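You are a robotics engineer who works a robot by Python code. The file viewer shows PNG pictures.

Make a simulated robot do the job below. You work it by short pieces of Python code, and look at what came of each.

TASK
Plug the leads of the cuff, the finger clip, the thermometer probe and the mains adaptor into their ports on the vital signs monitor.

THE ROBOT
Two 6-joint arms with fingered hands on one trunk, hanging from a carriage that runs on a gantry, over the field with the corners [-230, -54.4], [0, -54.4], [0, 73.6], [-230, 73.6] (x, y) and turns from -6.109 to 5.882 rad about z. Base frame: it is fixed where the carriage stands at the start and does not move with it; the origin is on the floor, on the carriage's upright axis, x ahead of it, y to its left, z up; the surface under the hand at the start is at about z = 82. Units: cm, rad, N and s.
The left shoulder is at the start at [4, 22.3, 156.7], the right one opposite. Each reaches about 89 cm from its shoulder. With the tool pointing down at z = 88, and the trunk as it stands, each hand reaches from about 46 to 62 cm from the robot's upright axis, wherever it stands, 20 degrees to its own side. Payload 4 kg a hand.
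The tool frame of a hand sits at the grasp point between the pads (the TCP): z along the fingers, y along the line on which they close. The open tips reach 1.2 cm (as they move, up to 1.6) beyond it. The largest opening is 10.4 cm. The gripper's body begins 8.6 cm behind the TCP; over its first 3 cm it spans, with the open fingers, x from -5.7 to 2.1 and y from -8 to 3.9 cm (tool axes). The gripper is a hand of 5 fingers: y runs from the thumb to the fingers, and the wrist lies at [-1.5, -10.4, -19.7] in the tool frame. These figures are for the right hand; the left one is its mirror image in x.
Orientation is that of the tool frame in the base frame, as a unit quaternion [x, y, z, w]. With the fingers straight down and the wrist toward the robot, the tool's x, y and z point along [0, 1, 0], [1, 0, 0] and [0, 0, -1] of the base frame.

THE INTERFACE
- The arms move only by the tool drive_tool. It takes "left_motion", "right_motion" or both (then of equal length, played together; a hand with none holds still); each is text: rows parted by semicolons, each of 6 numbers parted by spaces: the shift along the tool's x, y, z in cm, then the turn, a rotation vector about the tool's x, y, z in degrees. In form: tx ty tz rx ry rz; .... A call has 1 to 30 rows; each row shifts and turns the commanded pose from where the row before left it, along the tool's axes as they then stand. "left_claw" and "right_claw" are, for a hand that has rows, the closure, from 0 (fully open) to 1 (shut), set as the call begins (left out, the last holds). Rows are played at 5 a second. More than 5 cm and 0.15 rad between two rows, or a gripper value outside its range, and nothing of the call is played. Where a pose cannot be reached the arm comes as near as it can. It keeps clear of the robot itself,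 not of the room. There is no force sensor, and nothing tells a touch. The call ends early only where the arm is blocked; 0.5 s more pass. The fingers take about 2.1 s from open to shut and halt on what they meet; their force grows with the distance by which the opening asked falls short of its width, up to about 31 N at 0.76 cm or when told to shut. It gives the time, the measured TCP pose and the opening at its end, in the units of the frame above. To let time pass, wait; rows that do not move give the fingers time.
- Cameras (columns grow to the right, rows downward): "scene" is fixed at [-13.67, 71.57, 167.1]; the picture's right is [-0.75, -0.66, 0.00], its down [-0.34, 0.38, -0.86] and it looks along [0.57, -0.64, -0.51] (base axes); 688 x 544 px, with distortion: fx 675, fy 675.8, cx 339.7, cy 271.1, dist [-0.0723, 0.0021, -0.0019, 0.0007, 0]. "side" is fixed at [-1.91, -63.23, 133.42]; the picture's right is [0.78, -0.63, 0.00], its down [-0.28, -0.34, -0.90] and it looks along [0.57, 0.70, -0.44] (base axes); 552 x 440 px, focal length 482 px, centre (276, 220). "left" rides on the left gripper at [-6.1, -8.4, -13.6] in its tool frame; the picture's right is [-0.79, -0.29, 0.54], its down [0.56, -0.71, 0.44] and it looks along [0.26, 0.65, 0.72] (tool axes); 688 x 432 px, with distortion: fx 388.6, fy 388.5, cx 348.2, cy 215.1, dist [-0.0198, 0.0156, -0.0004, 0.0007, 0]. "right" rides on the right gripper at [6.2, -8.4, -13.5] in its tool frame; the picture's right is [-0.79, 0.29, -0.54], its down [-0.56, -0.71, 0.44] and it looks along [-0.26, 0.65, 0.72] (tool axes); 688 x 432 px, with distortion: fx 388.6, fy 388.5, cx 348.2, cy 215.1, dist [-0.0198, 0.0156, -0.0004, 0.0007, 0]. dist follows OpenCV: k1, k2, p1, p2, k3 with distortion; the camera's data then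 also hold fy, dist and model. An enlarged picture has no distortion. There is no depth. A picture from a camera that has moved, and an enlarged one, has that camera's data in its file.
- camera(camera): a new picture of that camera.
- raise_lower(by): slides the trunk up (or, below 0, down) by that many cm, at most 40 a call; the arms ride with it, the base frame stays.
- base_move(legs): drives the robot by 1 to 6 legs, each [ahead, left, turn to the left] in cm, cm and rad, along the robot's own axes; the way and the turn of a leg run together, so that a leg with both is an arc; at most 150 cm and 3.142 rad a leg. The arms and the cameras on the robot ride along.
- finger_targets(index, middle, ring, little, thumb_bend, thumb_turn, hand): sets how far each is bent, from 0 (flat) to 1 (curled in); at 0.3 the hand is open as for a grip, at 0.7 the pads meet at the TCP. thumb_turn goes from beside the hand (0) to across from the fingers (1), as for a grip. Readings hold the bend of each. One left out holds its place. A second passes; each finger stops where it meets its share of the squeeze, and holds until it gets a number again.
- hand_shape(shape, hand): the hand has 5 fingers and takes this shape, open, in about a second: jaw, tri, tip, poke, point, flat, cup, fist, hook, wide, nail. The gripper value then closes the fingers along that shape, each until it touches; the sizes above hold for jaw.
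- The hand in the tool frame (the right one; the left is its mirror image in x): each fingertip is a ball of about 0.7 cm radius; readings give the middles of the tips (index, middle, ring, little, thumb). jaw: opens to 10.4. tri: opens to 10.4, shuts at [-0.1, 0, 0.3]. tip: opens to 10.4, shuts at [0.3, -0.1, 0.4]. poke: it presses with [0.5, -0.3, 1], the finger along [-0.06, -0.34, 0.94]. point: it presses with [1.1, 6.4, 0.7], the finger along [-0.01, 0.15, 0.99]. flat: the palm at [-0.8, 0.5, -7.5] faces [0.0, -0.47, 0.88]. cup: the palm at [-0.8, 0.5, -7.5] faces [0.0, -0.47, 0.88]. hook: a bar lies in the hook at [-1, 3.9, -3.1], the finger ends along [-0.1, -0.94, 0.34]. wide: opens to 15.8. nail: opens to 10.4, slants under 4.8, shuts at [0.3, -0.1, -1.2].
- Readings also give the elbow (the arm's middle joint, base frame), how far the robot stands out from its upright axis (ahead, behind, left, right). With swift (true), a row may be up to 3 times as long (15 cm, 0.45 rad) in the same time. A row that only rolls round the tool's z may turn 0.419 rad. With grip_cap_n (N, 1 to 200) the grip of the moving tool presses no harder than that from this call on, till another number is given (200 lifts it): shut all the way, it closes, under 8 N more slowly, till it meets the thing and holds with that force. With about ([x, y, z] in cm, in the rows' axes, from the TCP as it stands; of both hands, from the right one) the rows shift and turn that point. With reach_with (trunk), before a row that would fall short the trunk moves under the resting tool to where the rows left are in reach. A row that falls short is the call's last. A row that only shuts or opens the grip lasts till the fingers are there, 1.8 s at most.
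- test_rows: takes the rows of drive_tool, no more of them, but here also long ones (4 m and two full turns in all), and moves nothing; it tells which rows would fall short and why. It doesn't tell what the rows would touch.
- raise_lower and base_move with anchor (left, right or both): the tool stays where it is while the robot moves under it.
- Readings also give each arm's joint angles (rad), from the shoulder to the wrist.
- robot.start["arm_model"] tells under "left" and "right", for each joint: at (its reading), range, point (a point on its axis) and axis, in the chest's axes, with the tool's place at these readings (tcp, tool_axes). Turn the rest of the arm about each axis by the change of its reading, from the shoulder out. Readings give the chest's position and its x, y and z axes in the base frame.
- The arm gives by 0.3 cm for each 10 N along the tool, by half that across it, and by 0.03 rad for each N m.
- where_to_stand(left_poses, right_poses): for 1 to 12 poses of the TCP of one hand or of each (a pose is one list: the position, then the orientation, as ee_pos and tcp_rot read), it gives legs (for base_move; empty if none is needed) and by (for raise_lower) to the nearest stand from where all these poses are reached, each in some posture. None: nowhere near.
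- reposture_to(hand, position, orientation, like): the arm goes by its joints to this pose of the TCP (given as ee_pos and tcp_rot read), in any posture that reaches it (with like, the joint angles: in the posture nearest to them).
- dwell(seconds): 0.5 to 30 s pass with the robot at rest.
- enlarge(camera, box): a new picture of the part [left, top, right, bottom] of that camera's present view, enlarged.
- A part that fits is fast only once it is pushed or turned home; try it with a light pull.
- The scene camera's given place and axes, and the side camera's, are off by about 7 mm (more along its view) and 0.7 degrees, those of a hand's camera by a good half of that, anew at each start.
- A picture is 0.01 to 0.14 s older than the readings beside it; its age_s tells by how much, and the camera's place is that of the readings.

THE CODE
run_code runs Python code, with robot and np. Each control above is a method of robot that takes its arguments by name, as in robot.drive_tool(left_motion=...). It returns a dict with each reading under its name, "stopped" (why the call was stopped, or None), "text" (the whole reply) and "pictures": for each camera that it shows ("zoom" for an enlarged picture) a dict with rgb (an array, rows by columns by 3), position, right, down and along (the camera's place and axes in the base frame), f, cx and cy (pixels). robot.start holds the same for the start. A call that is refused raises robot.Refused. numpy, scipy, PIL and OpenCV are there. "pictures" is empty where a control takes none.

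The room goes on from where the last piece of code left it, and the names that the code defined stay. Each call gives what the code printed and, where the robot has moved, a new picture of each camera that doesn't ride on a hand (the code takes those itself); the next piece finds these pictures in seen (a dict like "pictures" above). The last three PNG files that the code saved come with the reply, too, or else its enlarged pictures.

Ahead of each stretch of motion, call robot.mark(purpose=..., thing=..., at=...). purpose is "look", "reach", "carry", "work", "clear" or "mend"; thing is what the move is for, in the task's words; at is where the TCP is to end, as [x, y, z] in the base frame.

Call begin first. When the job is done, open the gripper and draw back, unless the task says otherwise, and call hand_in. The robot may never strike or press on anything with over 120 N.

Request:
begin()

```text
The code runs in /workdir/runs/start0.
clock: 0.0
left_ee_pos: [60.64, 13.83, 98.2]
left_tcp_rot: [0.706, 0.708, -0.001, 0.0]
left_grip_width: 10.35
left_shape: jaw
left_bend: [0.3, 0.3, 0.3, 0.3, 0.3, 0.98]
left_fingertips: [[-1.15, 5.82, 0.37], [1.04, 5.85, 0.33], [3.15, 5.94, -0.06], [5.53, 5.54, -1.7], [0.08, -5.91, 0.21]]
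left_joint angles: [0.415, -0.232, 0.0, 0.897, -0.36, -0.693, 0.227]
left_elbow: [20.19, 14.63, 127.29]
right_ee_pos: [56.03, -26.04, 123.14]
right_tcp_rot: [0.707, 0.708, 0.0, 0.0]
right_grip_width: 10.34
right_shape: jaw
right_bend: [0.3, 0.3, 0.3, 0.3, 0.3, 0.98]
right_fingertips: [[1.02, 5.84, 0.31], [-1.01, 5.96, 0.49], [-3.06, 5.92, 0.05], [-5.48, 5.54, -1.73], [0.03, -5.92, 0.23]]
right_joint angles: [0.382, -0.033, 0.0, 1.868, -0.033, -1.602, -0.01]
right_elbow: [19.53, -21.06, 125.47]
trunk travel left (down, up): [-74.0, 6.0]
robot x, y, heading: [0.14, 0.11, -0.003]
stands out: [68.3, 9.4, 29.0, 32.4]
chest position: [0.11, 0.09, 156.67]
chest axes: [[1.0, 0.0, 0.0], [0.0, 1.0, 0.0], [0.0, 0.0, 1.0]]
at 0 s; pictures: scene, side
```

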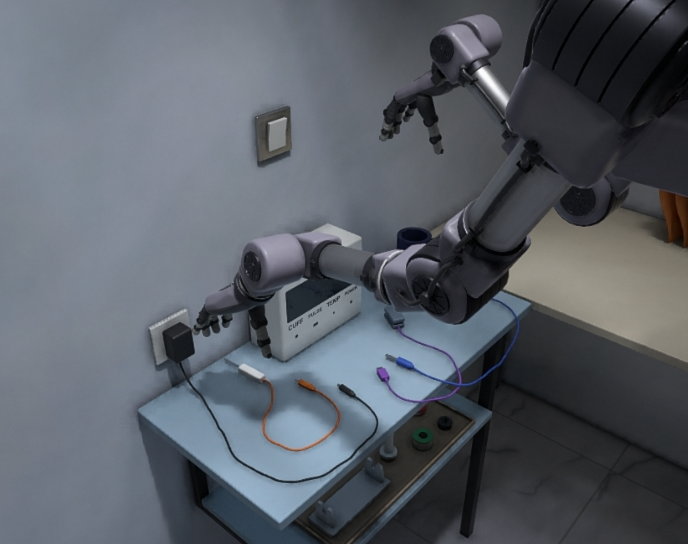

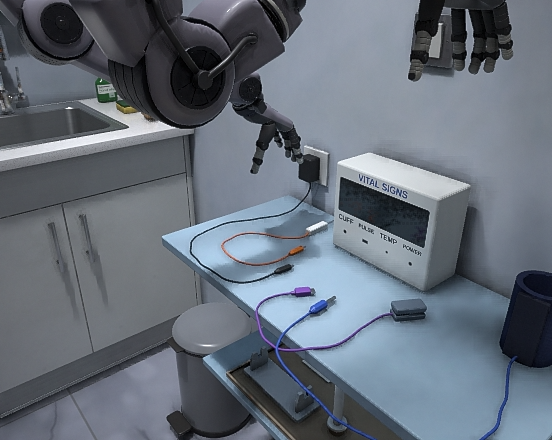

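```python
print(robot.start.keys())
for k,v in robot.start['pictures'].items():
    print(k,{a:(b if a!='rgb' else b.shape) for a,b in v.items()})
print(robot.start['arm_model'])
r=robot.enlarge(camera='side',box=[325,180,445,290])
print({a:(b if a!='rgb' else b.shape) for a,b in r['pictures']['zoom'].items()})
r2=robot.enlarge(camera='side',box=[250,230,360,330])
r3=robot.enlarge(camera='scene',box=[270,270,380,370])
```

```text
dict_keys(['stopped', 'text', 'clock', 'left_ee_pos', 'left_tcp_rot', 'left_grip_width', 'left_shape', 'left_bend', 'left_fingertips', 'left_joint angles', 'left_elbow', 'right_ee_pos', 'right_tcp_rot', 'right_grip_width', 'right_shape', 'right_bend', 'right_fingertips', 'right_joint angles', 'right_elbow', 'trunk travel left (down, up)', 'robot x, y, heading', 'stands out', 'chest position', 'chest axes', 'pictures', 'arm_model'])
scene {'position': array([-13.67,  71.57, 167.1 ]), 'right': array([-0.7481, -0.6636,  0.    ]), 'down': array([-0.3398,  0.3831, -0.8589]), 'along': array([ 0.57  , -0.6425, -0.5121]), 'f': 675.0, 'cx': 339.7, 'cy': 271.1, 'fy': 675.8, 'dist': array([-0.0723,  0.0021, -0.0019,  0.0007,  0.    ]), 'model': 'radial', 'age_s': 0.083, 'rgb': (544, 688, 3)}
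right {'position': array([ 47.48, -19.87, 136.73]), 'right': array([ 0.289 , -0.7888,  0.5424]), 'down': array([-0.7052, -0.5586, -0.4366]), 'along': array([ 0.6475, -0.2562, -0.7178]), 'f': 388.6, 'cx': 348.2, 'cy': 215.1, 'fy': 388.5, 'dist': array([-0.0198,  0.0156, -0.0004,  0.0007,  0.    ]), 'model': 'radial', 'age_s': 0.014, 'rgb': (432, 688, 3)}
left {'position': array([ 52.33,   7.64, 111.82]), 'right': array([-0.2897, -0.7894, -0.5413]), 'down': array([-0.7058,  0.5581, -0.4362]), 'along': array([ 0.6465,  0.2558, -0.7188]), 'f': 388.6, 'cx': 348.2, 'cy': 215.1, 'fy': 388.5, 'dist': array([-0.0198,  0.0156, -0.0004,  0.0007,  0.    ]), 'model': 'radial', 'age_s': 0.044, 'rgb': (432, 688, 3)}
side {'position': array([ -1.91, -63.23, 133.42]), 'right': array([ 0.7762, -0.6305,  0.    ]), 'down': array([-0.2755, -0.3391, -0.8995]), 'along': array([ 0.5672,  0.6982, -0.4369]), 'f': 481.9, 'cx': 276.0, 'cy': 220.0, 'age_s': 0.044, 'rgb': (440, 552, 3)}
{'left': {'at': [0.41504, -0.23265, 0.0, 0.8971, -0.35884, -0.69237, 0.22707], 'range': [[-1.15192, 2.96706], [-0.40143, 2.56563], [0.0, 0.0], [0.03491, 2.51327], [-2.86234, 2.86234], [-2.00713, 2.00713], [-3.00197, 3.00197]], 'point': [[4.0, 15.24, 0.0], [4.0, 22.3, 0.0], [8.05, 19.92, -9.19], [20.27, 14.36, -29.42], [28.96, 12.39, -34.66], [50.25, 15.47, -38.87], [53.56, 15.47, -43.26]], 'axis': [[0.0, -1.0, 0.0], [0.9151, 0.0, 0.4032], [0.0, 0.0, 0.0], [-0.093, -0.973, 0.2111], [-0.9599, 0.1439, 0.2404], [-0.1799, -0.9744, -0.1352], [-0.6017, 0.0003, 0.7987]], 'slides': [False, False, False, False, False, False, False], 'tcp': [60.69, 13.96, -58.59], 'tool_axes': [[0.0001, 1.0, -0.0003], [1.0, -0.0001, -0.0001], [-0.0001, -0.0003, -1.0]]}, 'right': {'at': [0.38188, -0.03368, 0.0, 1.8668, -0.03246, -1.60256, -0.00977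], 'range': [[-1.15192, 2.96706], [-0.40143, 2.56563], [0.0, 0.0], [0.03491, 2.51327], [-2.86234, 2.86234], [-2.00713, 2.00713], [-3.00197, 3.00197]], 'point': [[4.0, -15.23, 0.0], [4.0, -22.3, 0.0], [7.84, -21.95, -9.57], [19.62, -21.14, -30.79], [29.22, -21.14, -26.95], [45.53, -27.6, -13.82], [48.84, -27.6, -18.21]], 'axis': [[0.0, -1.0, 0.0], [-0.928, 0.0, -0.3726], [0.0, 0.0, 0.0], [0.0125, -0.9994, -0.0313], [0.779, -0.0098, 0.627], [-0.0078, -1.0, -0.0059], [0.6019, 0.0, -0.7986]], 'slides': [False, False, False, False, False, False, False], 'tcp': [55.98, -26.1, -33.54], 'tool_axes': [[0.0001, 1.0, 0.0001], [1.0, -0.0001, 0.0001], [0.0001, 0.0001, -1.0]]}}
{'position': array([ -1.91, -63.23, 133.42]), 'right': array([ 0.7762, -0.6305,  0.    ]), 'down': array([-0.2755, -0.3391, -0.8995]), 'along': array([ 0.5672,  0.6982, -0.4369]), 'f': 1927.4, 'cx': -160.0, 'cy': 160.0, 'age_s': 0.044, 'rgb': (440, 552, 3)}
at 0 s; pictures: 002_zoom.png, 003_zoom.png, 004_zoom.png
```

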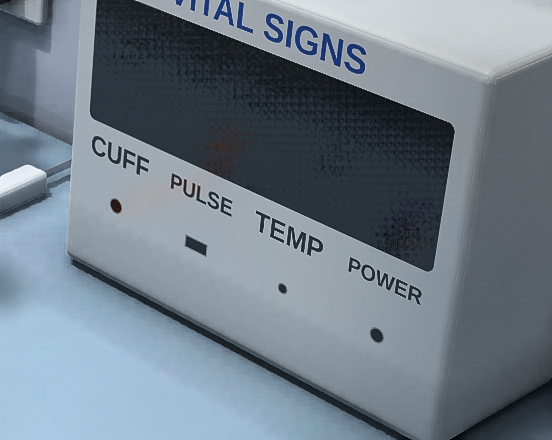

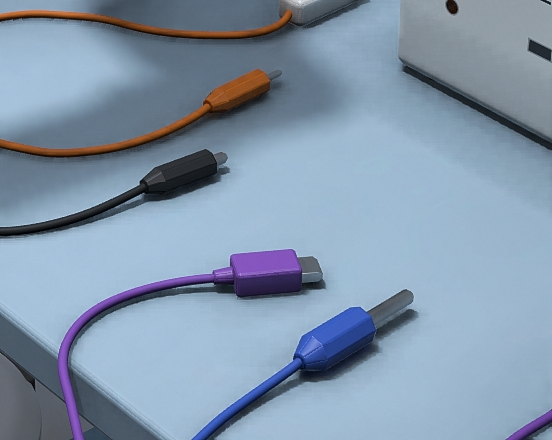

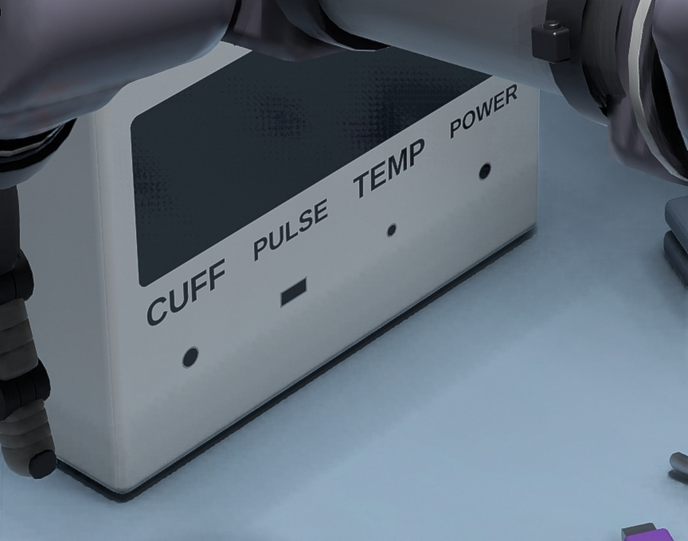

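```python
import cv2, os
from PIL import Image
from scipy.spatial.transform import Rotation as Rot
np.set_printoptions(precision=3,suppress=True,linewidth=160)
def save(p,name,scale=1):
    im=p['rgb'] if isinstance(p,dict) else p
    if scale!=1: im=cv2.resize(im,None,fx=scale,fy=scale,interpolation=cv2.INTER_CUBIC)
    Image.fromarray(im).save(name)
def cam(c):
    return robot.camera(camera=c)['pictures'][c]
def zoom(c,box):
    return robot.enlarge(camera=c,box=[int(b) for b in box])['pictures']['zoom']
Z={}
Z['s_ports']=r['pictures']['zoom'];Z['s_plugs']=r2['pictures']['zoom'];Z['c_ports']=r3['pictures']['zoom']
L0=cam('left');R0=cam('right')
save(L0,'l.png',1.5);save(R0,'r.png',1.5)
print(os.listdir('.'))
```

```text
['now.json', '.link', 'r.png', '.new', '.mark', '.shown', 'l.png', 'printed.txt', 'pics']
at 0 s; pictures: l.png, r.png
```

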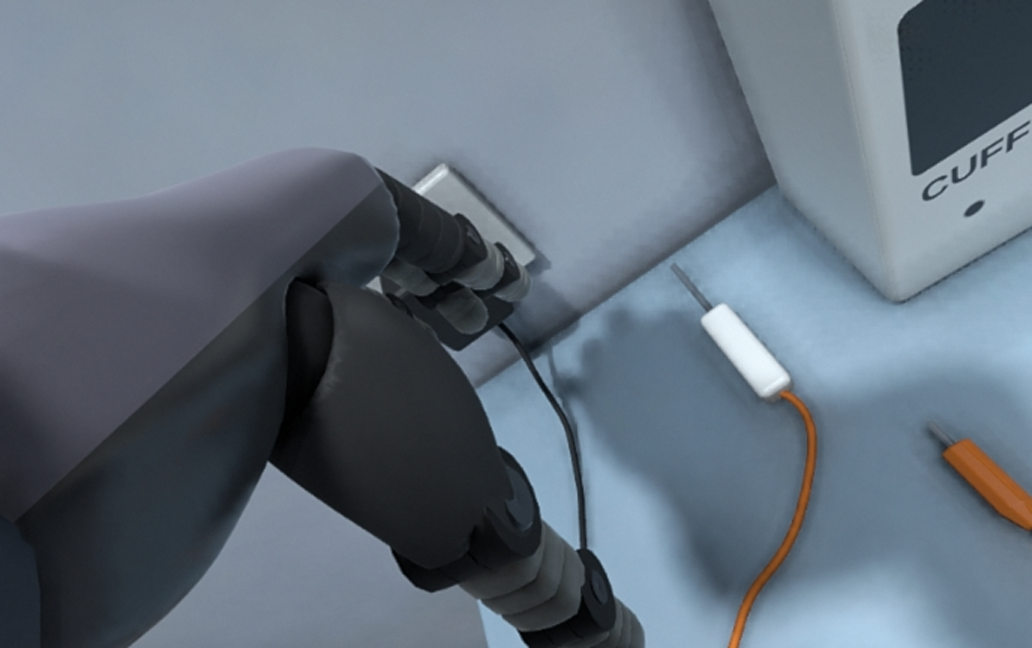

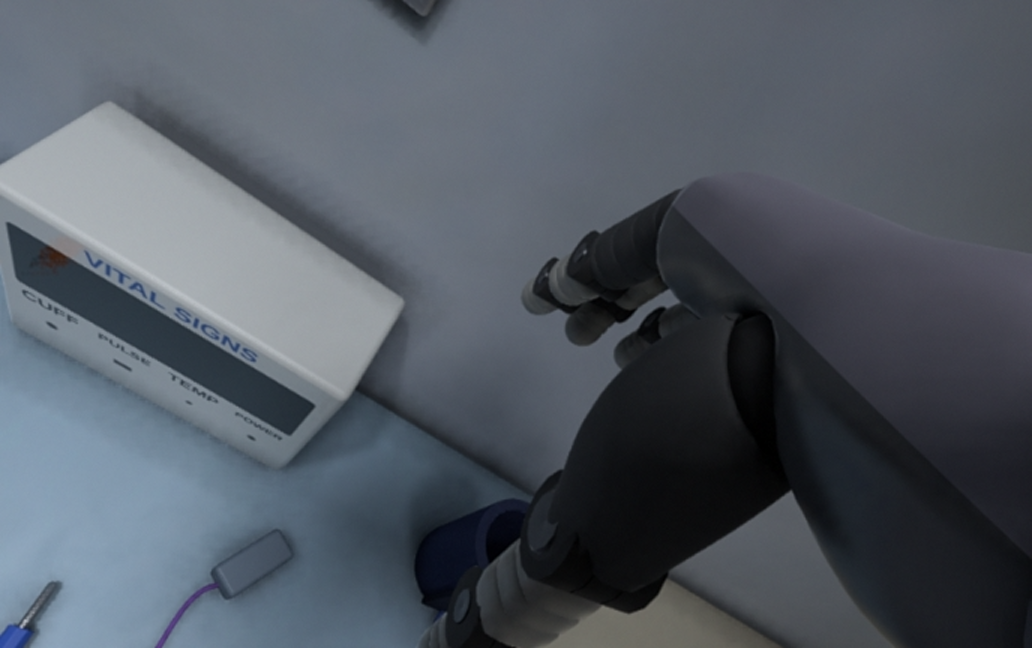

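```python
Z['s_p1']=zoom('side',[260,228,352,301])
Z['s_p2']=zoom('side',[270,265,362,338])
Z['c_p1']=zoom('scene',[270,340,385,431])
```

```text
at 0 s; pictures: 007_zoom.png, 008_zoom.png, 009_zoom.png
```

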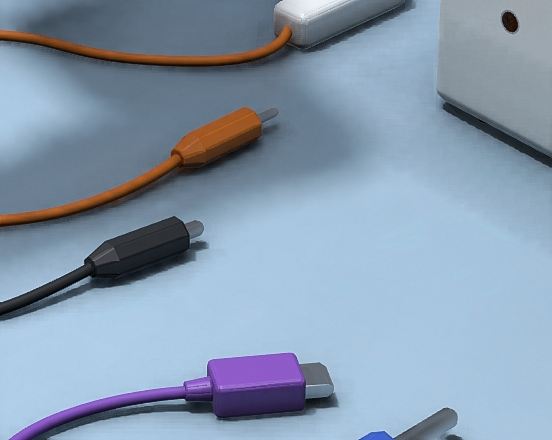

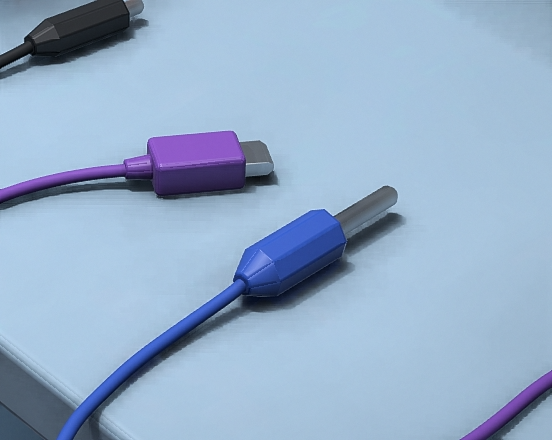

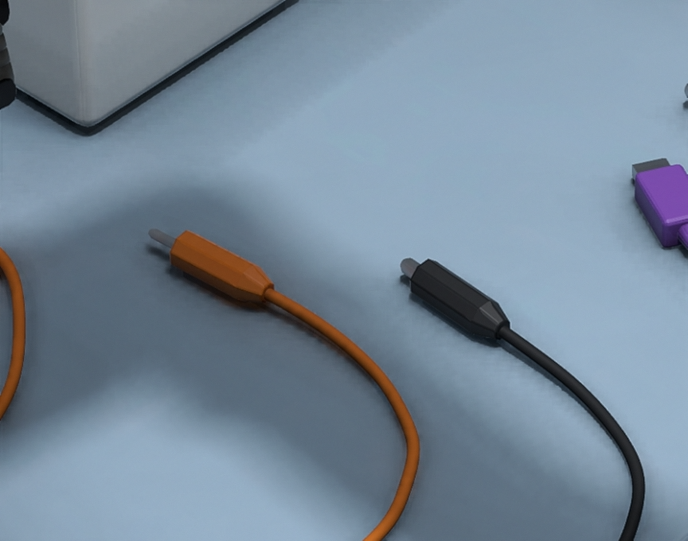

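```python
Z['c_p2']=zoom('scene',[335,310,450,401])
Z['c_all']=zoom('scene',[130,220,540,544])
Z['s_all']=zoom('side',[152,121,552,440])
```

```text
at 0 s; pictures: 010_zoom.png, 011_zoom.png, 012_zoom.png
```

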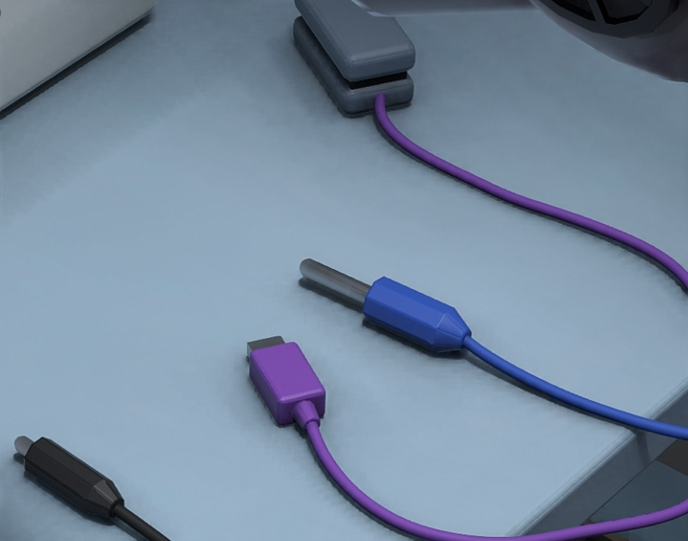

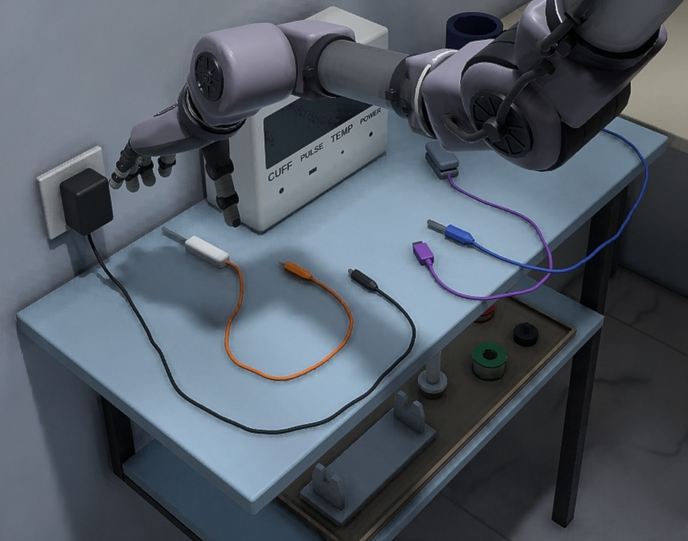

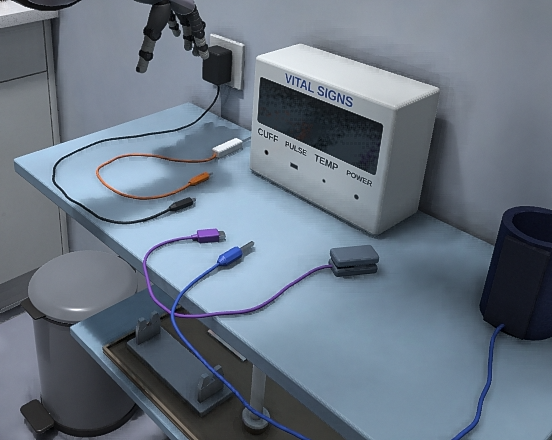

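```python
def ray(p,uv):
    u,v=uv
    fx=p['f'];fy=p.get('fy',fx)
    if 'dist' in p and p['dist'] is not None:
        K=np.array([[fx,0,p['cx']],[0,fy,p['cy']],[0,0,1.]])
        x,y=cv2.undistortPoints(np.array([[[u,v]]],float),K,np.array(p['dist'],float))[0,0]
    else:
        x=(u-p['cx'])/fx;y=(v-p['cy'])/fy
    d=x*np.array(p['right'])+y*np.array(p['down'])+np.array(p['along'])
    return np.array(p['position'],float),d/np.linalg.norm(d)
def proj(p,X):
    X=np.atleast_2d(X)-np.array(p['position'])
    z=X@p['along'];x=X@p['right']/z;y=X@p['down']/z
    if 'dist' in p and p['dist'] is not None:
        k1,k2,p1,p2,k3=p['dist'];r2=x*x+y*y;s=1+k1*r2+k2*r2**2+k3*r2**3
        x,y=x*s+2*p1*x*y+p2*(r2+2*x*x),y*s+p1*(r2+2*y*y)+2*p2*x*y
    return np.squeeze(np.c_[x*p['f']+p['cx'],y*p.get('fy',p['f'])+p['cy']])
def tri(obs):
    A=np.zeros((3,3));b=np.zeros(3);rs=[ray(p,uv) for p,uv in obs]
    for o,d in rs:
        M=np.eye(3)-np.outer(d,d);A+=M;b+=M@o
    X=np.linalg.solve(A,b)
    return X,[round(float(np.linalg.norm(np.cross(X-o,d))),3) for o,d in rs]
def onz(p,uv,z):
    o,d=ray(p,uv);return o+d*(z-o[2])/d[2]
def blob(p,uv,R=16,thr=0.5):
    g=p['rgb'].astype(float).mean(2);u,v=int(round(uv[0])),int(round(uv[1]))
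    w=g[max(v-R,0):v+R+1,max(u-R,0):u+R+1];y0=max(v-R,0);x0=max(u-R,0)
    bg=np.median(np.r_[w[0],w[-1],w[:,0],w[:,-1]]);lo=g[v-1:v+2,u-1:u+2].mean()
    m=(w<bg-(bg-lo)*thr).astype(np.uint8)
    n,lab=cv2.connectedComponents(m);m=lab==lab[v-y0,u-x0]
    ys,xs=np.nonzero(m);return np.array([xs.mean()+x0,ys.mean()+y0]),m.sum()
names=['cuff','pulse','temp','power']
sp=[(116,206),(196,245.5),(283,288.5),(376.5,335.5)];cp=[(190,357),(293.5,292),(391.5,230),(484.5,171)]
for n,a,b in zip(names,sp,cp):
    A,na=blob(Z['s_ports'],a,18);B,nb=blob(Z['c_ports'],b,18)
    print(n,A,na,B,nb,tri([(Z['s_ports'],A),(Z['c_ports'],B)]))
pl={'o_tip':[('s_p1',(277,112)),('c_p1',(150,232))],'o_tail':[('s_p1',(176,160)),('c_p1',(268,294))],
'k_tip':[('s_p1',(203,226)),('c_p1',(402,264))],'k_tail':[('s_p1',(88,268)),('c_p1',(503,332))],
'b_tip':[('s_p2',(396,191)),('c_p2',(301,265))],'b_tail':[('s_p2',(242,285)),('c_p2',(467,341))],
'p_tipL':[('s_p2',(264,140)),('c_p2',(247,343))],'p_tipR':[('s_p2',(273,161)),('c_p2',(282,336))],'p_tail':[('s_p2',(125,171)),('c_p2',(311,422))]}
for n,o in pl.items(): print(n,tri([(Z[k],uv) for k,uv in o]))
Z['r_ports']=zoom('right',[0,170,220,320])
Z['l_a']=zoom('left',[500,60,688,220])
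Z['l_b']=zoom('left',[430,160,688,380])
```

```text
cuff [115.418 205.509] 110 [190.039 356.814] 204 (array([64.608, -3.658, 87.814]), [0.194, 0.194])
pulse [195.611 245.259] 216 [293.012 291.793] 333 (array([64.58 , -9.134, 87.816]), [0.176, 0.176])
temp [282.175 288.193] 57 [391.271 229.771] 70 (array([ 64.528, -14.608,  87.838]), [0.155, 0.155])
power [376.302 334.884] 129 [484.476 170.833] 126 (array([ 64.484, -20.074,  87.855]), [0.132, 0.132])
o_tip (array([59.434,  2.341, 83.453]), [0.231, 0.231])
o_tail (array([54.468,  2.026, 83.459]), [0.217, 0.217])
k_tip (array([52.274, -1.882, 83.476]), [0.246, 0.246])
k_tail (array([47.701, -1.517, 83.503]), [0.227, 0.227])
b_tip (array([ 50.907, -14.868,  83.713]), [0.219, 0.219])
b_tail (array([ 44.308, -15.318,  83.689]), [0.209, 0.209])
p_tipL (array([ 49.699, -10.446,  83.697]), [0.239, 0.239])
p_tipR (array([ 49.071, -11.484,  83.73 ]), [0.265, 0.265])
p_tail (array([45.65 , -8.781, 83.53 ]), [0.137, 0.137])
at 0 s; pictures: 013_zoom.png, 014_zoom.png, 015_zoom.png
```

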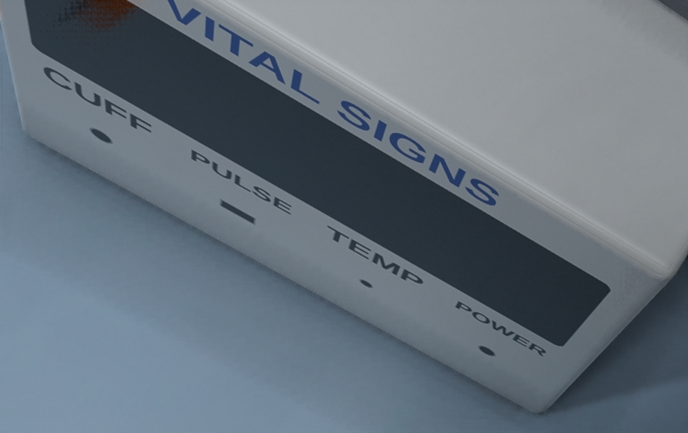

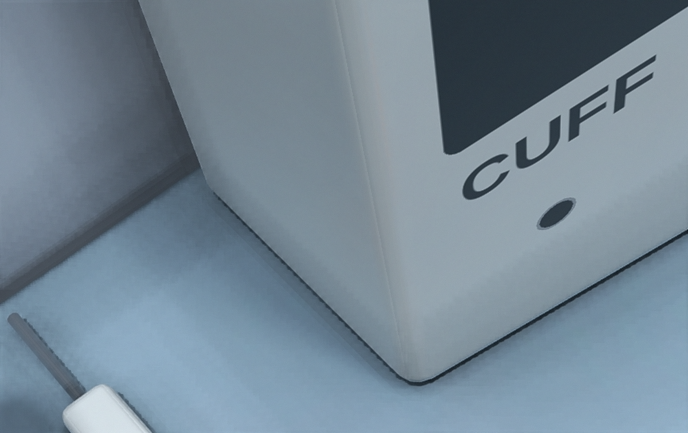

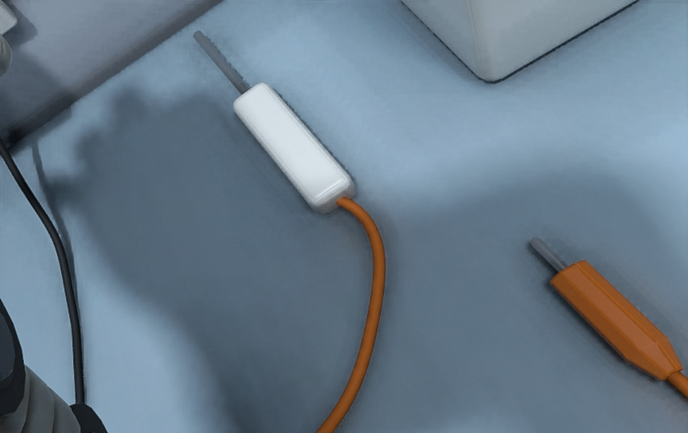

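```python
Z['s_mon']=zoom('side',[320,140,480,300])
Z['s_lh']=zoom('side',[230,70,345,185])
Z['c_lh']=zoom('scene',[165,270,295,373])
```

```text
at 0 s; pictures: 016_zoom.png, 017_zoom.png, 018_zoom.png
```

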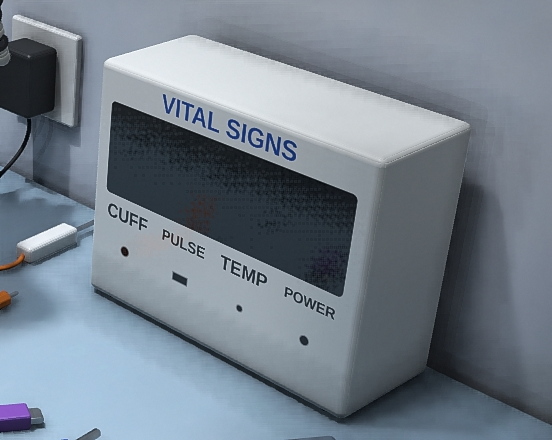

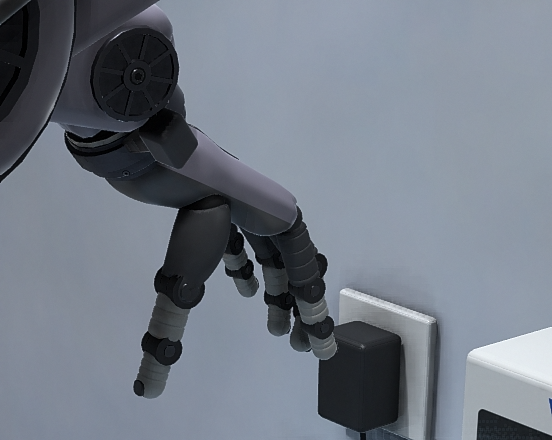

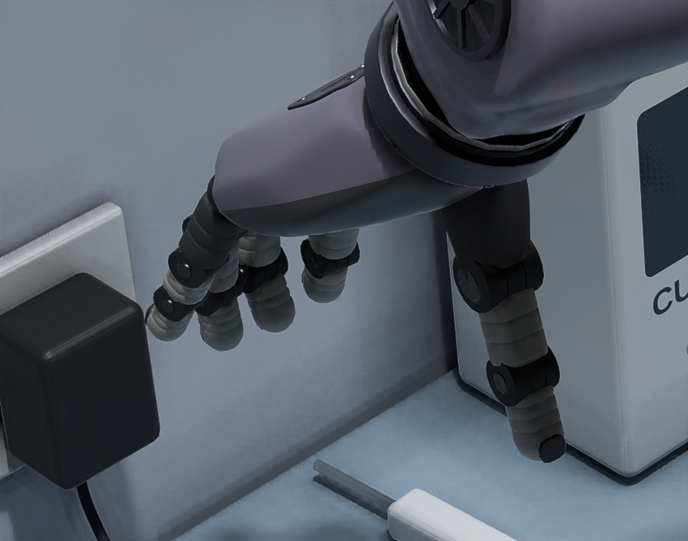

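```python
Z['s_rh']=zoom('side',[400,0,530,104])
Z['c_rh']=zoom('scene',[360,10,550,160])
Z['r_b']=zoom('right',[0,320,200,432])
```

```text
at 0 s; pictures: 019_zoom.png, 020_zoom.png, 021_zoom.png
```

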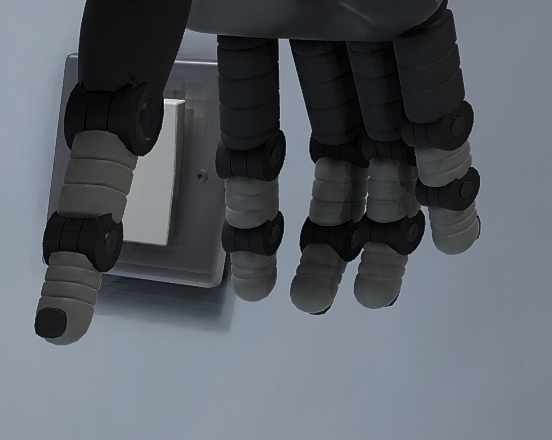

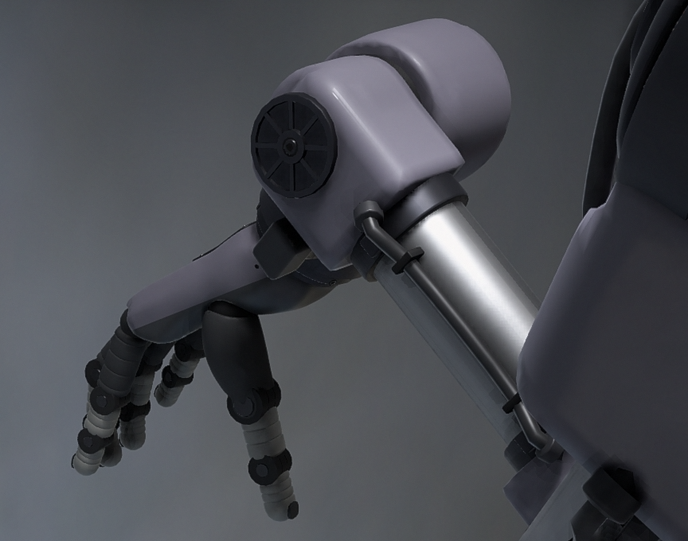

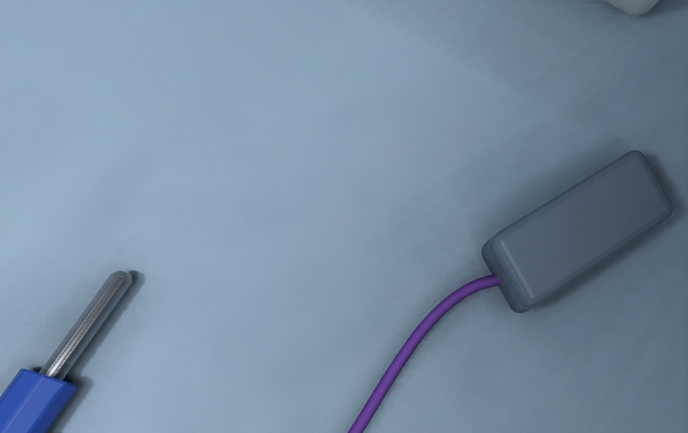

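```python
from scipy.optimize import least_squares
S0=robot.start
def TR(st,h): return np.array(st[h+'_ee_pos'],float),Rot.from_quat(st[h+'_tcp_rot']).as_matrix()
for k in Z: Z[k]['cam']={'s':'side','c':'scene','l':'left','r':'right'}[k[0]]
for k,c in (('L0','left'),('R0','right')): Z[k]=dict(S0['pictures'][c]);Z[k]['cam']=c
for k,c in (('S0','side'),('C0','scene')): Z[k]=dict(S0['pictures'][c]);Z[k]['cam']=c
CAL={c:np.zeros(6) for c in ('side','scene','left','right')}
def corr(p,cal=None,extra=None):
    c=(cal or CAL)[p['cam']]
    M=np.c_[p['right'],p['down'],p['along']]
    U,_,Vt=np.linalg.svd(M);M=U@Vt
    q=dict(p);M2=M@Rot.from_rotvec(c[3:]).as_matrix()
    q['position']=np.array(p['position'])+M@c[:3]
    q['right'],q['down'],q['along']=M2.T
    return q
OBS=[] # (pic key, point name, uv, sigma px)
PRI={} # point priors name:(X,sigma)
def add(k,n,uv,s=1.5): OBS.append((k,n,np.array(uv,float),s))
for n,a,b,c in zip(names,sp,cp,[(101,135),(238,211),(366,284),(487,351)]):
    add('s_ports',n,blob(Z['s_ports'],a,18)[0],0.6);add('c_ports',n,blob(Z['c_ports'],b,18)[0],0.6);add('r_ports',n,blob(Z['r_ports'],c,22)[0],0.6)
add('l_a','cuff',(556.5,213.5),0.8)
for n,o in pl.items():
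    if n[0]!='p':
        for k,uv in o: add(k,n,uv,2)
add('l_b','o_tip',(532,240),2);add('l_b','o_tail',(674,377),3);add('r_b','b_tip',(124,272),2)
add('l_b','probe_tip',(197,34),2);add('c_lh','probe_tip',(316,466),2)
add('r_b','clip_tail',(499,281),2);add('c_p2','clip_tail',(380,98),2);add('s_all','clip_tail',(332,265.5),1.5)
# screen corners (rounded: take the middle of the rounding)
add('s_ports','scrBL',(91.5,116),1.5);add('c_ports','scrBL',(140.5,286),1.5);add('l_a','scrBL',(447,153),2);add('r_ports','scrBL',(33,48),2.5)
add('s_ports','scrBR',(432,271),1.5);add('r_ports','scrBR',(560,346),2)
add('s_ports','scrTR',(453.5,124.5),1.5);add('r_ports','scrTR',(610,289),2)
add('s_mon','scrTL',(112,102),1.5);add('c_ports','scrTL',(132,119),1.5)
ft={'right':{'s_rh':{0:(253,279),1:(313,290),2:(377,287),3:(453,233),4:(64,320)},'c_rh':{0:(87,462),4:(279,507),3:(166,394),2:(132,436)},'R0':{0:(540/1.5,297/1.5),1:(584/1.5,327/1.5)}},
'left':{'s_lh':{0:(323,346),4:(150,385),3:(248,286),2:(279,323),1:(301,340)},'c_lh':{3:(322,283),2:(273,311),1:(221,331),0:(166,320),4:(536,438)},'L0':{0:(511/1.5,284/1.5),1:(467/1.5,314/1.5)}}}
for h in ft:
    t,R=TR(S0,h)
    for k,d in ft[h].items():
        for i,uv in d.items():
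            n=f'{h}_tip{i}_0';PRI[n]=(t+R@np.array(S0[h+'_fingertips'][i]),0.15);add(k,n,uv,3 if k[1]=='_' else 2)
PTS={}
def BA(verbose=True,extra=None):
    cams=list(CAL);pn=sorted({o[1] for o in OBS})
    for n in pn:
        if n not in PTS:
            PTS[n]=PRI[n][0].copy() if n in PRI else tri([(corr(Z[k]),uv) for k,m,uv,s in OBS if m==n])[0]
    hk=sorted({o[0] for o in OBS if 'pose' in Z[o[0]]});poses=sorted({Z[k]['pose'] for k in hk})
    x0=np.r_[np.concatenate([CAL[c] for c in cams]),np.concatenate([PTS[n] for n in pn]),np.zeros(6*len(poses))]
    def unp(x):
        cal={c:x[6*i:6*i+6] for i,c in enumerate(cams)};o=6*len(cams)
        P={n:x[o+3*i:o+3*i+3] for i,n in enumerate(pn)};o+=3*len(pn)
        E={n:x[o+6*i:o+6*i+6] for i,n in enumerate(poses)}
        return cal,P,E
    def res(x,det=False):
        cal,P,E=unp(x);out=[];C={}
        for k in {o[0] for o in OBS}:
            cc=dict(cal)
            if 'pose' in Z[k]: cc[Z[k]['cam']]=cal[Z[k]['cam']]+E[Z[k]['pose']]
            C[k]=corr(Z[k],cc)
        for k,n,uv,s in OBS: out.append((proj(C[k],P[n])-uv)/s)
        if det: return out
        for c in cams:
            out.append(cal[c]/(np.r_[.45,.45,.7,[.008]*3] if c in('side','scene') else np.r_[.25,.25,.35,[.005]*3]))
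        for n in E: out.append(E[n]/np.r_[[.05]*3,[.0015]*3])
        for n in PRI:
            if n in P: out.append((P[n]-PRI[n][0])/PRI[n][1])
        pp=np.array([P[n] for n in names])
        out.append((pp[1:,2]-pp[0,2])/0.02);out.append(((pp[2:]-2*pp[1:-1]+pp[:-2])/0.02).ravel())
        if extra: out.append(extra(P))
        return np.concatenate(out)
    s=least_squares(res,x0,loss='soft_l1',f_scale=2.0,x_scale='jac')
    cal,P,E=unp(s.x);CAL.update({c:cal[c].copy() for c in cams});PTS.update({n:P[n].copy() for n in P})
    if verbose:
        for c in cams: print(c,CAL[c][:3],np.degrees(CAL[c][3:]))
        for o,r in zip(OBS,res(s.x,True)):
            if np.abs(r).max()>2: print('  res',o[0],o[1],r*o[3])
        print('cost',s.cost,len(OBS))
    return E
BA()
for n in PTS: print(n,PTS[n],PTS[n]-PRI[n][0] if n in PRI else '')
```

```text
side [-0.299  0.038  0.552] [-0.311  0.165 -0.054]
scene [-0.099 -0.069  0.44 ] [-0.267 -0.325  0.263]
left [-0.197  0.428 -0.288] [-0.052 -0.109 -0.274]
right [ 0.016 -0.261 -0.106] [-0.066  0.011  0.257]
  res s_lh left_tip3_0 [3.725 6.859]
  res c_lh left_tip3_0 [-35.99    2.373]
  res c_lh left_tip2_0 [-11.392   2.117]
  res c_lh left_tip1_0 [33.61 -8.58]
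  res c_lh left_tip0_0 [140.645 -25.996]
cost 280.9560260633595 66
b_tail [ 44.921 -14.767  82.783] 
b_tip [ 51.557 -14.323  82.798] 
clip_tail [ 55.494 -23.892  82.682] 
cuff [65.292 -3.15  86.935] 
k_tail [48.293 -0.991 82.637] 
k_tip [52.895 -1.356 82.597] 
left_tip0_0 [66.878 13.198 97.417] [ 0.415  0.502 -0.406]
left_tip1_0 [67.036 15.316 97.325] [ 0.549  0.43  -0.536]
left_tip2_0 [65.997 15.72  98.427] [-0.575 -1.277  0.18 ]
left_tip3_0 [ 63.967  16.071 100.696] [-2.2   -3.307  0.812]
left_tip4_0 [54.791 13.857 97.924] [ 0.062 -0.036 -0.075]
o_tail [55.065  2.551 82.596] 
o_tip [60.07   2.897 82.566] 
power [ 65.224 -19.556  86.933] 
probe_tip [74.89   7.908 82.701] 
pulse [65.27  -8.618 86.935] 
right_tip0_0 [ 61.824 -25.    122.823] [-0.044  0.012 -0.007]
right_tip1_0 [ 61.979 -27.068 122.707] [-0.013 -0.027  0.057]
right_tip2_0 [ 61.999 -29.143 123.08 ] [ 0.044 -0.051 -0.01 ]
right_tip3_0 [ 61.564 -31.47  124.936] [-0.014  0.042  0.066]
right_tip4_0 [ 50.172 -26.051 122.891] [ 0.062 -0.033 -0.019]
scrBL [65.385 -0.931 91.258] 
scrBR [ 65.282 -21.818  91.258] 
scrTL [65.289 -0.948 98.373] 
scrTR [ 65.139 -21.841  98.448] 
temp [ 65.247 -14.088  86.934]
at 0 s; pictures: none, as the robot has not moved
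```

```python
for i in range(5): print(i,proj(corr(Z['c_lh']),PRI[f'left_tip{i}_0'][0]),proj(corr(Z['s_lh']),PRI[f'left_tip{i}_0'][0]))
OBS[:]=[o for o in OBS if not(o[0]=='c_lh' and o[1] in('left_tip0_0','left_tip1_0','left_tip2_0','left_tip3_0'))]
for i,uv in {3:(166,320),2:(221,331),1:(273,311),0:(322,283)}.items(): add('c_lh',f'left_tip{i}_0',uv,3)
for i in range(5): PTS.pop(f'left_tip{i}_0')
BA()
for n in PTS: print(n,PTS[n],PTS[n]-PRI[n][0] if n in PRI else '')
```

```text
0 [325.014 282.363] [321.824 346.324]
1 [273.602 310.068] [297.3   336.028]
2 [220.525 328.033] [275.168 320.513]
3 [164.239 324.886] [244.55 285.78]
4 [536.749 437.327] [147.03  382.207]
side [-0.162  0.197  0.47 ] [-0.189  0.028 -0.102]
scene [-0.082  0.052  0.442] [-0.213 -0.323  0.203]
left [-0.086  0.332 -0.169] [-0.155 -0.095 -0.046]
right [ 0.029 -0.25  -0.204] [-0.014 -0.036  0.186]
cost 9.022751993304478 66
b_tail [ 44.867 -14.765  82.832] 
b_tip [ 51.484 -14.305  82.862] 
clip_tail [ 55.433 -23.868  82.758] 
cuff [65.191 -3.107 87.009] 
k_tail [48.212 -0.969 82.702] 
k_tip [52.808 -1.328 82.668] 
o_tail [55.011  2.582 82.658] 
o_tip [59.995  2.922 82.646] 
power [ 65.152 -19.517  87.005] 
probe_tip [74.889  7.843 82.629] 
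pulse [65.18  -8.577 87.008] 
right_tip0_0 [ 61.82  -24.987 122.839] [-0.049  0.025  0.009]
right_tip1_0 [ 61.976 -27.059 122.722] [-0.016 -0.017  0.072]
right_tip2_0 [ 61.998 -29.135 123.094] [ 0.043 -0.043  0.004]
right_tip3_0 [ 61.566 -31.466 124.948] [-0.012  0.046  0.078]
right_tip4_0 [ 50.172 -26.053 122.897] [ 0.063 -0.035 -0.013]
scrBL [65.275 -0.898 91.334] 
scrBR [ 65.224 -21.779  91.311] 
scrTL [65.194 -0.895 98.43 ] 
scrTR [ 65.089 -21.804  98.489] 
temp [ 65.166 -14.047  87.007] 
left_tip0_0 [66.454 12.758 97.817] [-0.009  0.062 -0.006]
left_tip1_0 [66.528 14.826 97.768] [ 0.041 -0.06  -0.092]
left_tip2_0 [66.551 16.983 98.159] [-0.02  -0.014 -0.088]
left_tip3_0 [66.162 19.292 99.954] [-0.005 -0.086  0.069]
left_tip4_0 [54.731 13.879 97.945] [ 0.001 -0.014 -0.053]
at 0 s; pictures: none, as the robot has not moved
```

```python
def topview(p,z,xr=(30,80),yr=(35,-60),s=10):
    ys=np.arange(yr[0],yr[1],-1/s);xs=np.arange(xr[1],xr[0],-1/s)
    Y,X=np.meshgrid(ys,xs);P=np.c_[X.ravel(),Y.ravel(),np.full(X.size,z)]
    uv=proj(corr(p),P).astype(np.float32)
    im=cv2.remap(p['rgb'],uv[:,0].reshape(X.shape),uv[:,1].reshape(X.shape),cv2.INTER_CUBIC)
    im=np.ascontiguousarray(im)
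    step=5 if s<25 else 1
    for y in range(int(np.ceil(yr[1]/step))*step,int(yr[0])+1,step):
        u=int((yr[0]-y)*s);cv2.line(im,(u,0),(u,8),(255,255,0),1);cv2.putText(im,str(y),(u-8,20),0,0.35,(255,255,0))
    for x in range(int(np.ceil(xr[0]/step))*step,int(xr[1])+1,step):
        v=int((xr[1]-x)*s);cv2.line(im,(0,v),(8,v),(255,255,0),1);cv2.putText(im,str(x),(10,v+4),0,0.35,(255,255,0))
    return im
save(np.vstack([topview(Z['s_all'],82.2),topview(Z['c_all'],82.2)]),'top.png')
def onx(p,uv,x):
    o,d=ray(p,uv);return o+d*(x-o[0])/d[0]
c=corr(Z['s_mon'])
for uv in [(105,62),(385,168),(92,283),(340,416)]: print(onx(c,uv,65.17))
print(onz(c,(470,126),102),onz(c,(192,35),102))
# port sizes
c=corr(Z['c_ports'])
for uv in [(280.5,291),(306,278),(306,292),(280.5,306)]: print(onx(c,uv,65.17))
# plug front/back
a=topview(Z['s_p2'],82.85,(42,54),(-5,-19),45);b=topview(Z['c_p2'],82.85,(42,54),(-5,-19),45)
save(np.hstack([a,b]),'top2.png')
a=topview(Z['s_p1'],82.65,(46,62),(6,-5),45);b=topview(Z['c_p1'],82.65,(46,62),(6,-5),45)
save(np.hstack([a,b]),'top3.png')
```

```text
[ 65.17    0.064 101.171]
[ 65.17  -23.348 100.858]
[65.17   0.007 82.976]
[ 65.17  -23.057  82.807]
[ 72.552 -24.293 102.   ] [ 72.844  -1.379 102.   ]
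[65.17  -7.891 87.414]
[65.17  -9.277 87.272]
[65.17  -9.256 86.637]
[65.17  -7.865 86.739]
at 0 s; pictures: top.png, top2.png, top3.png
```

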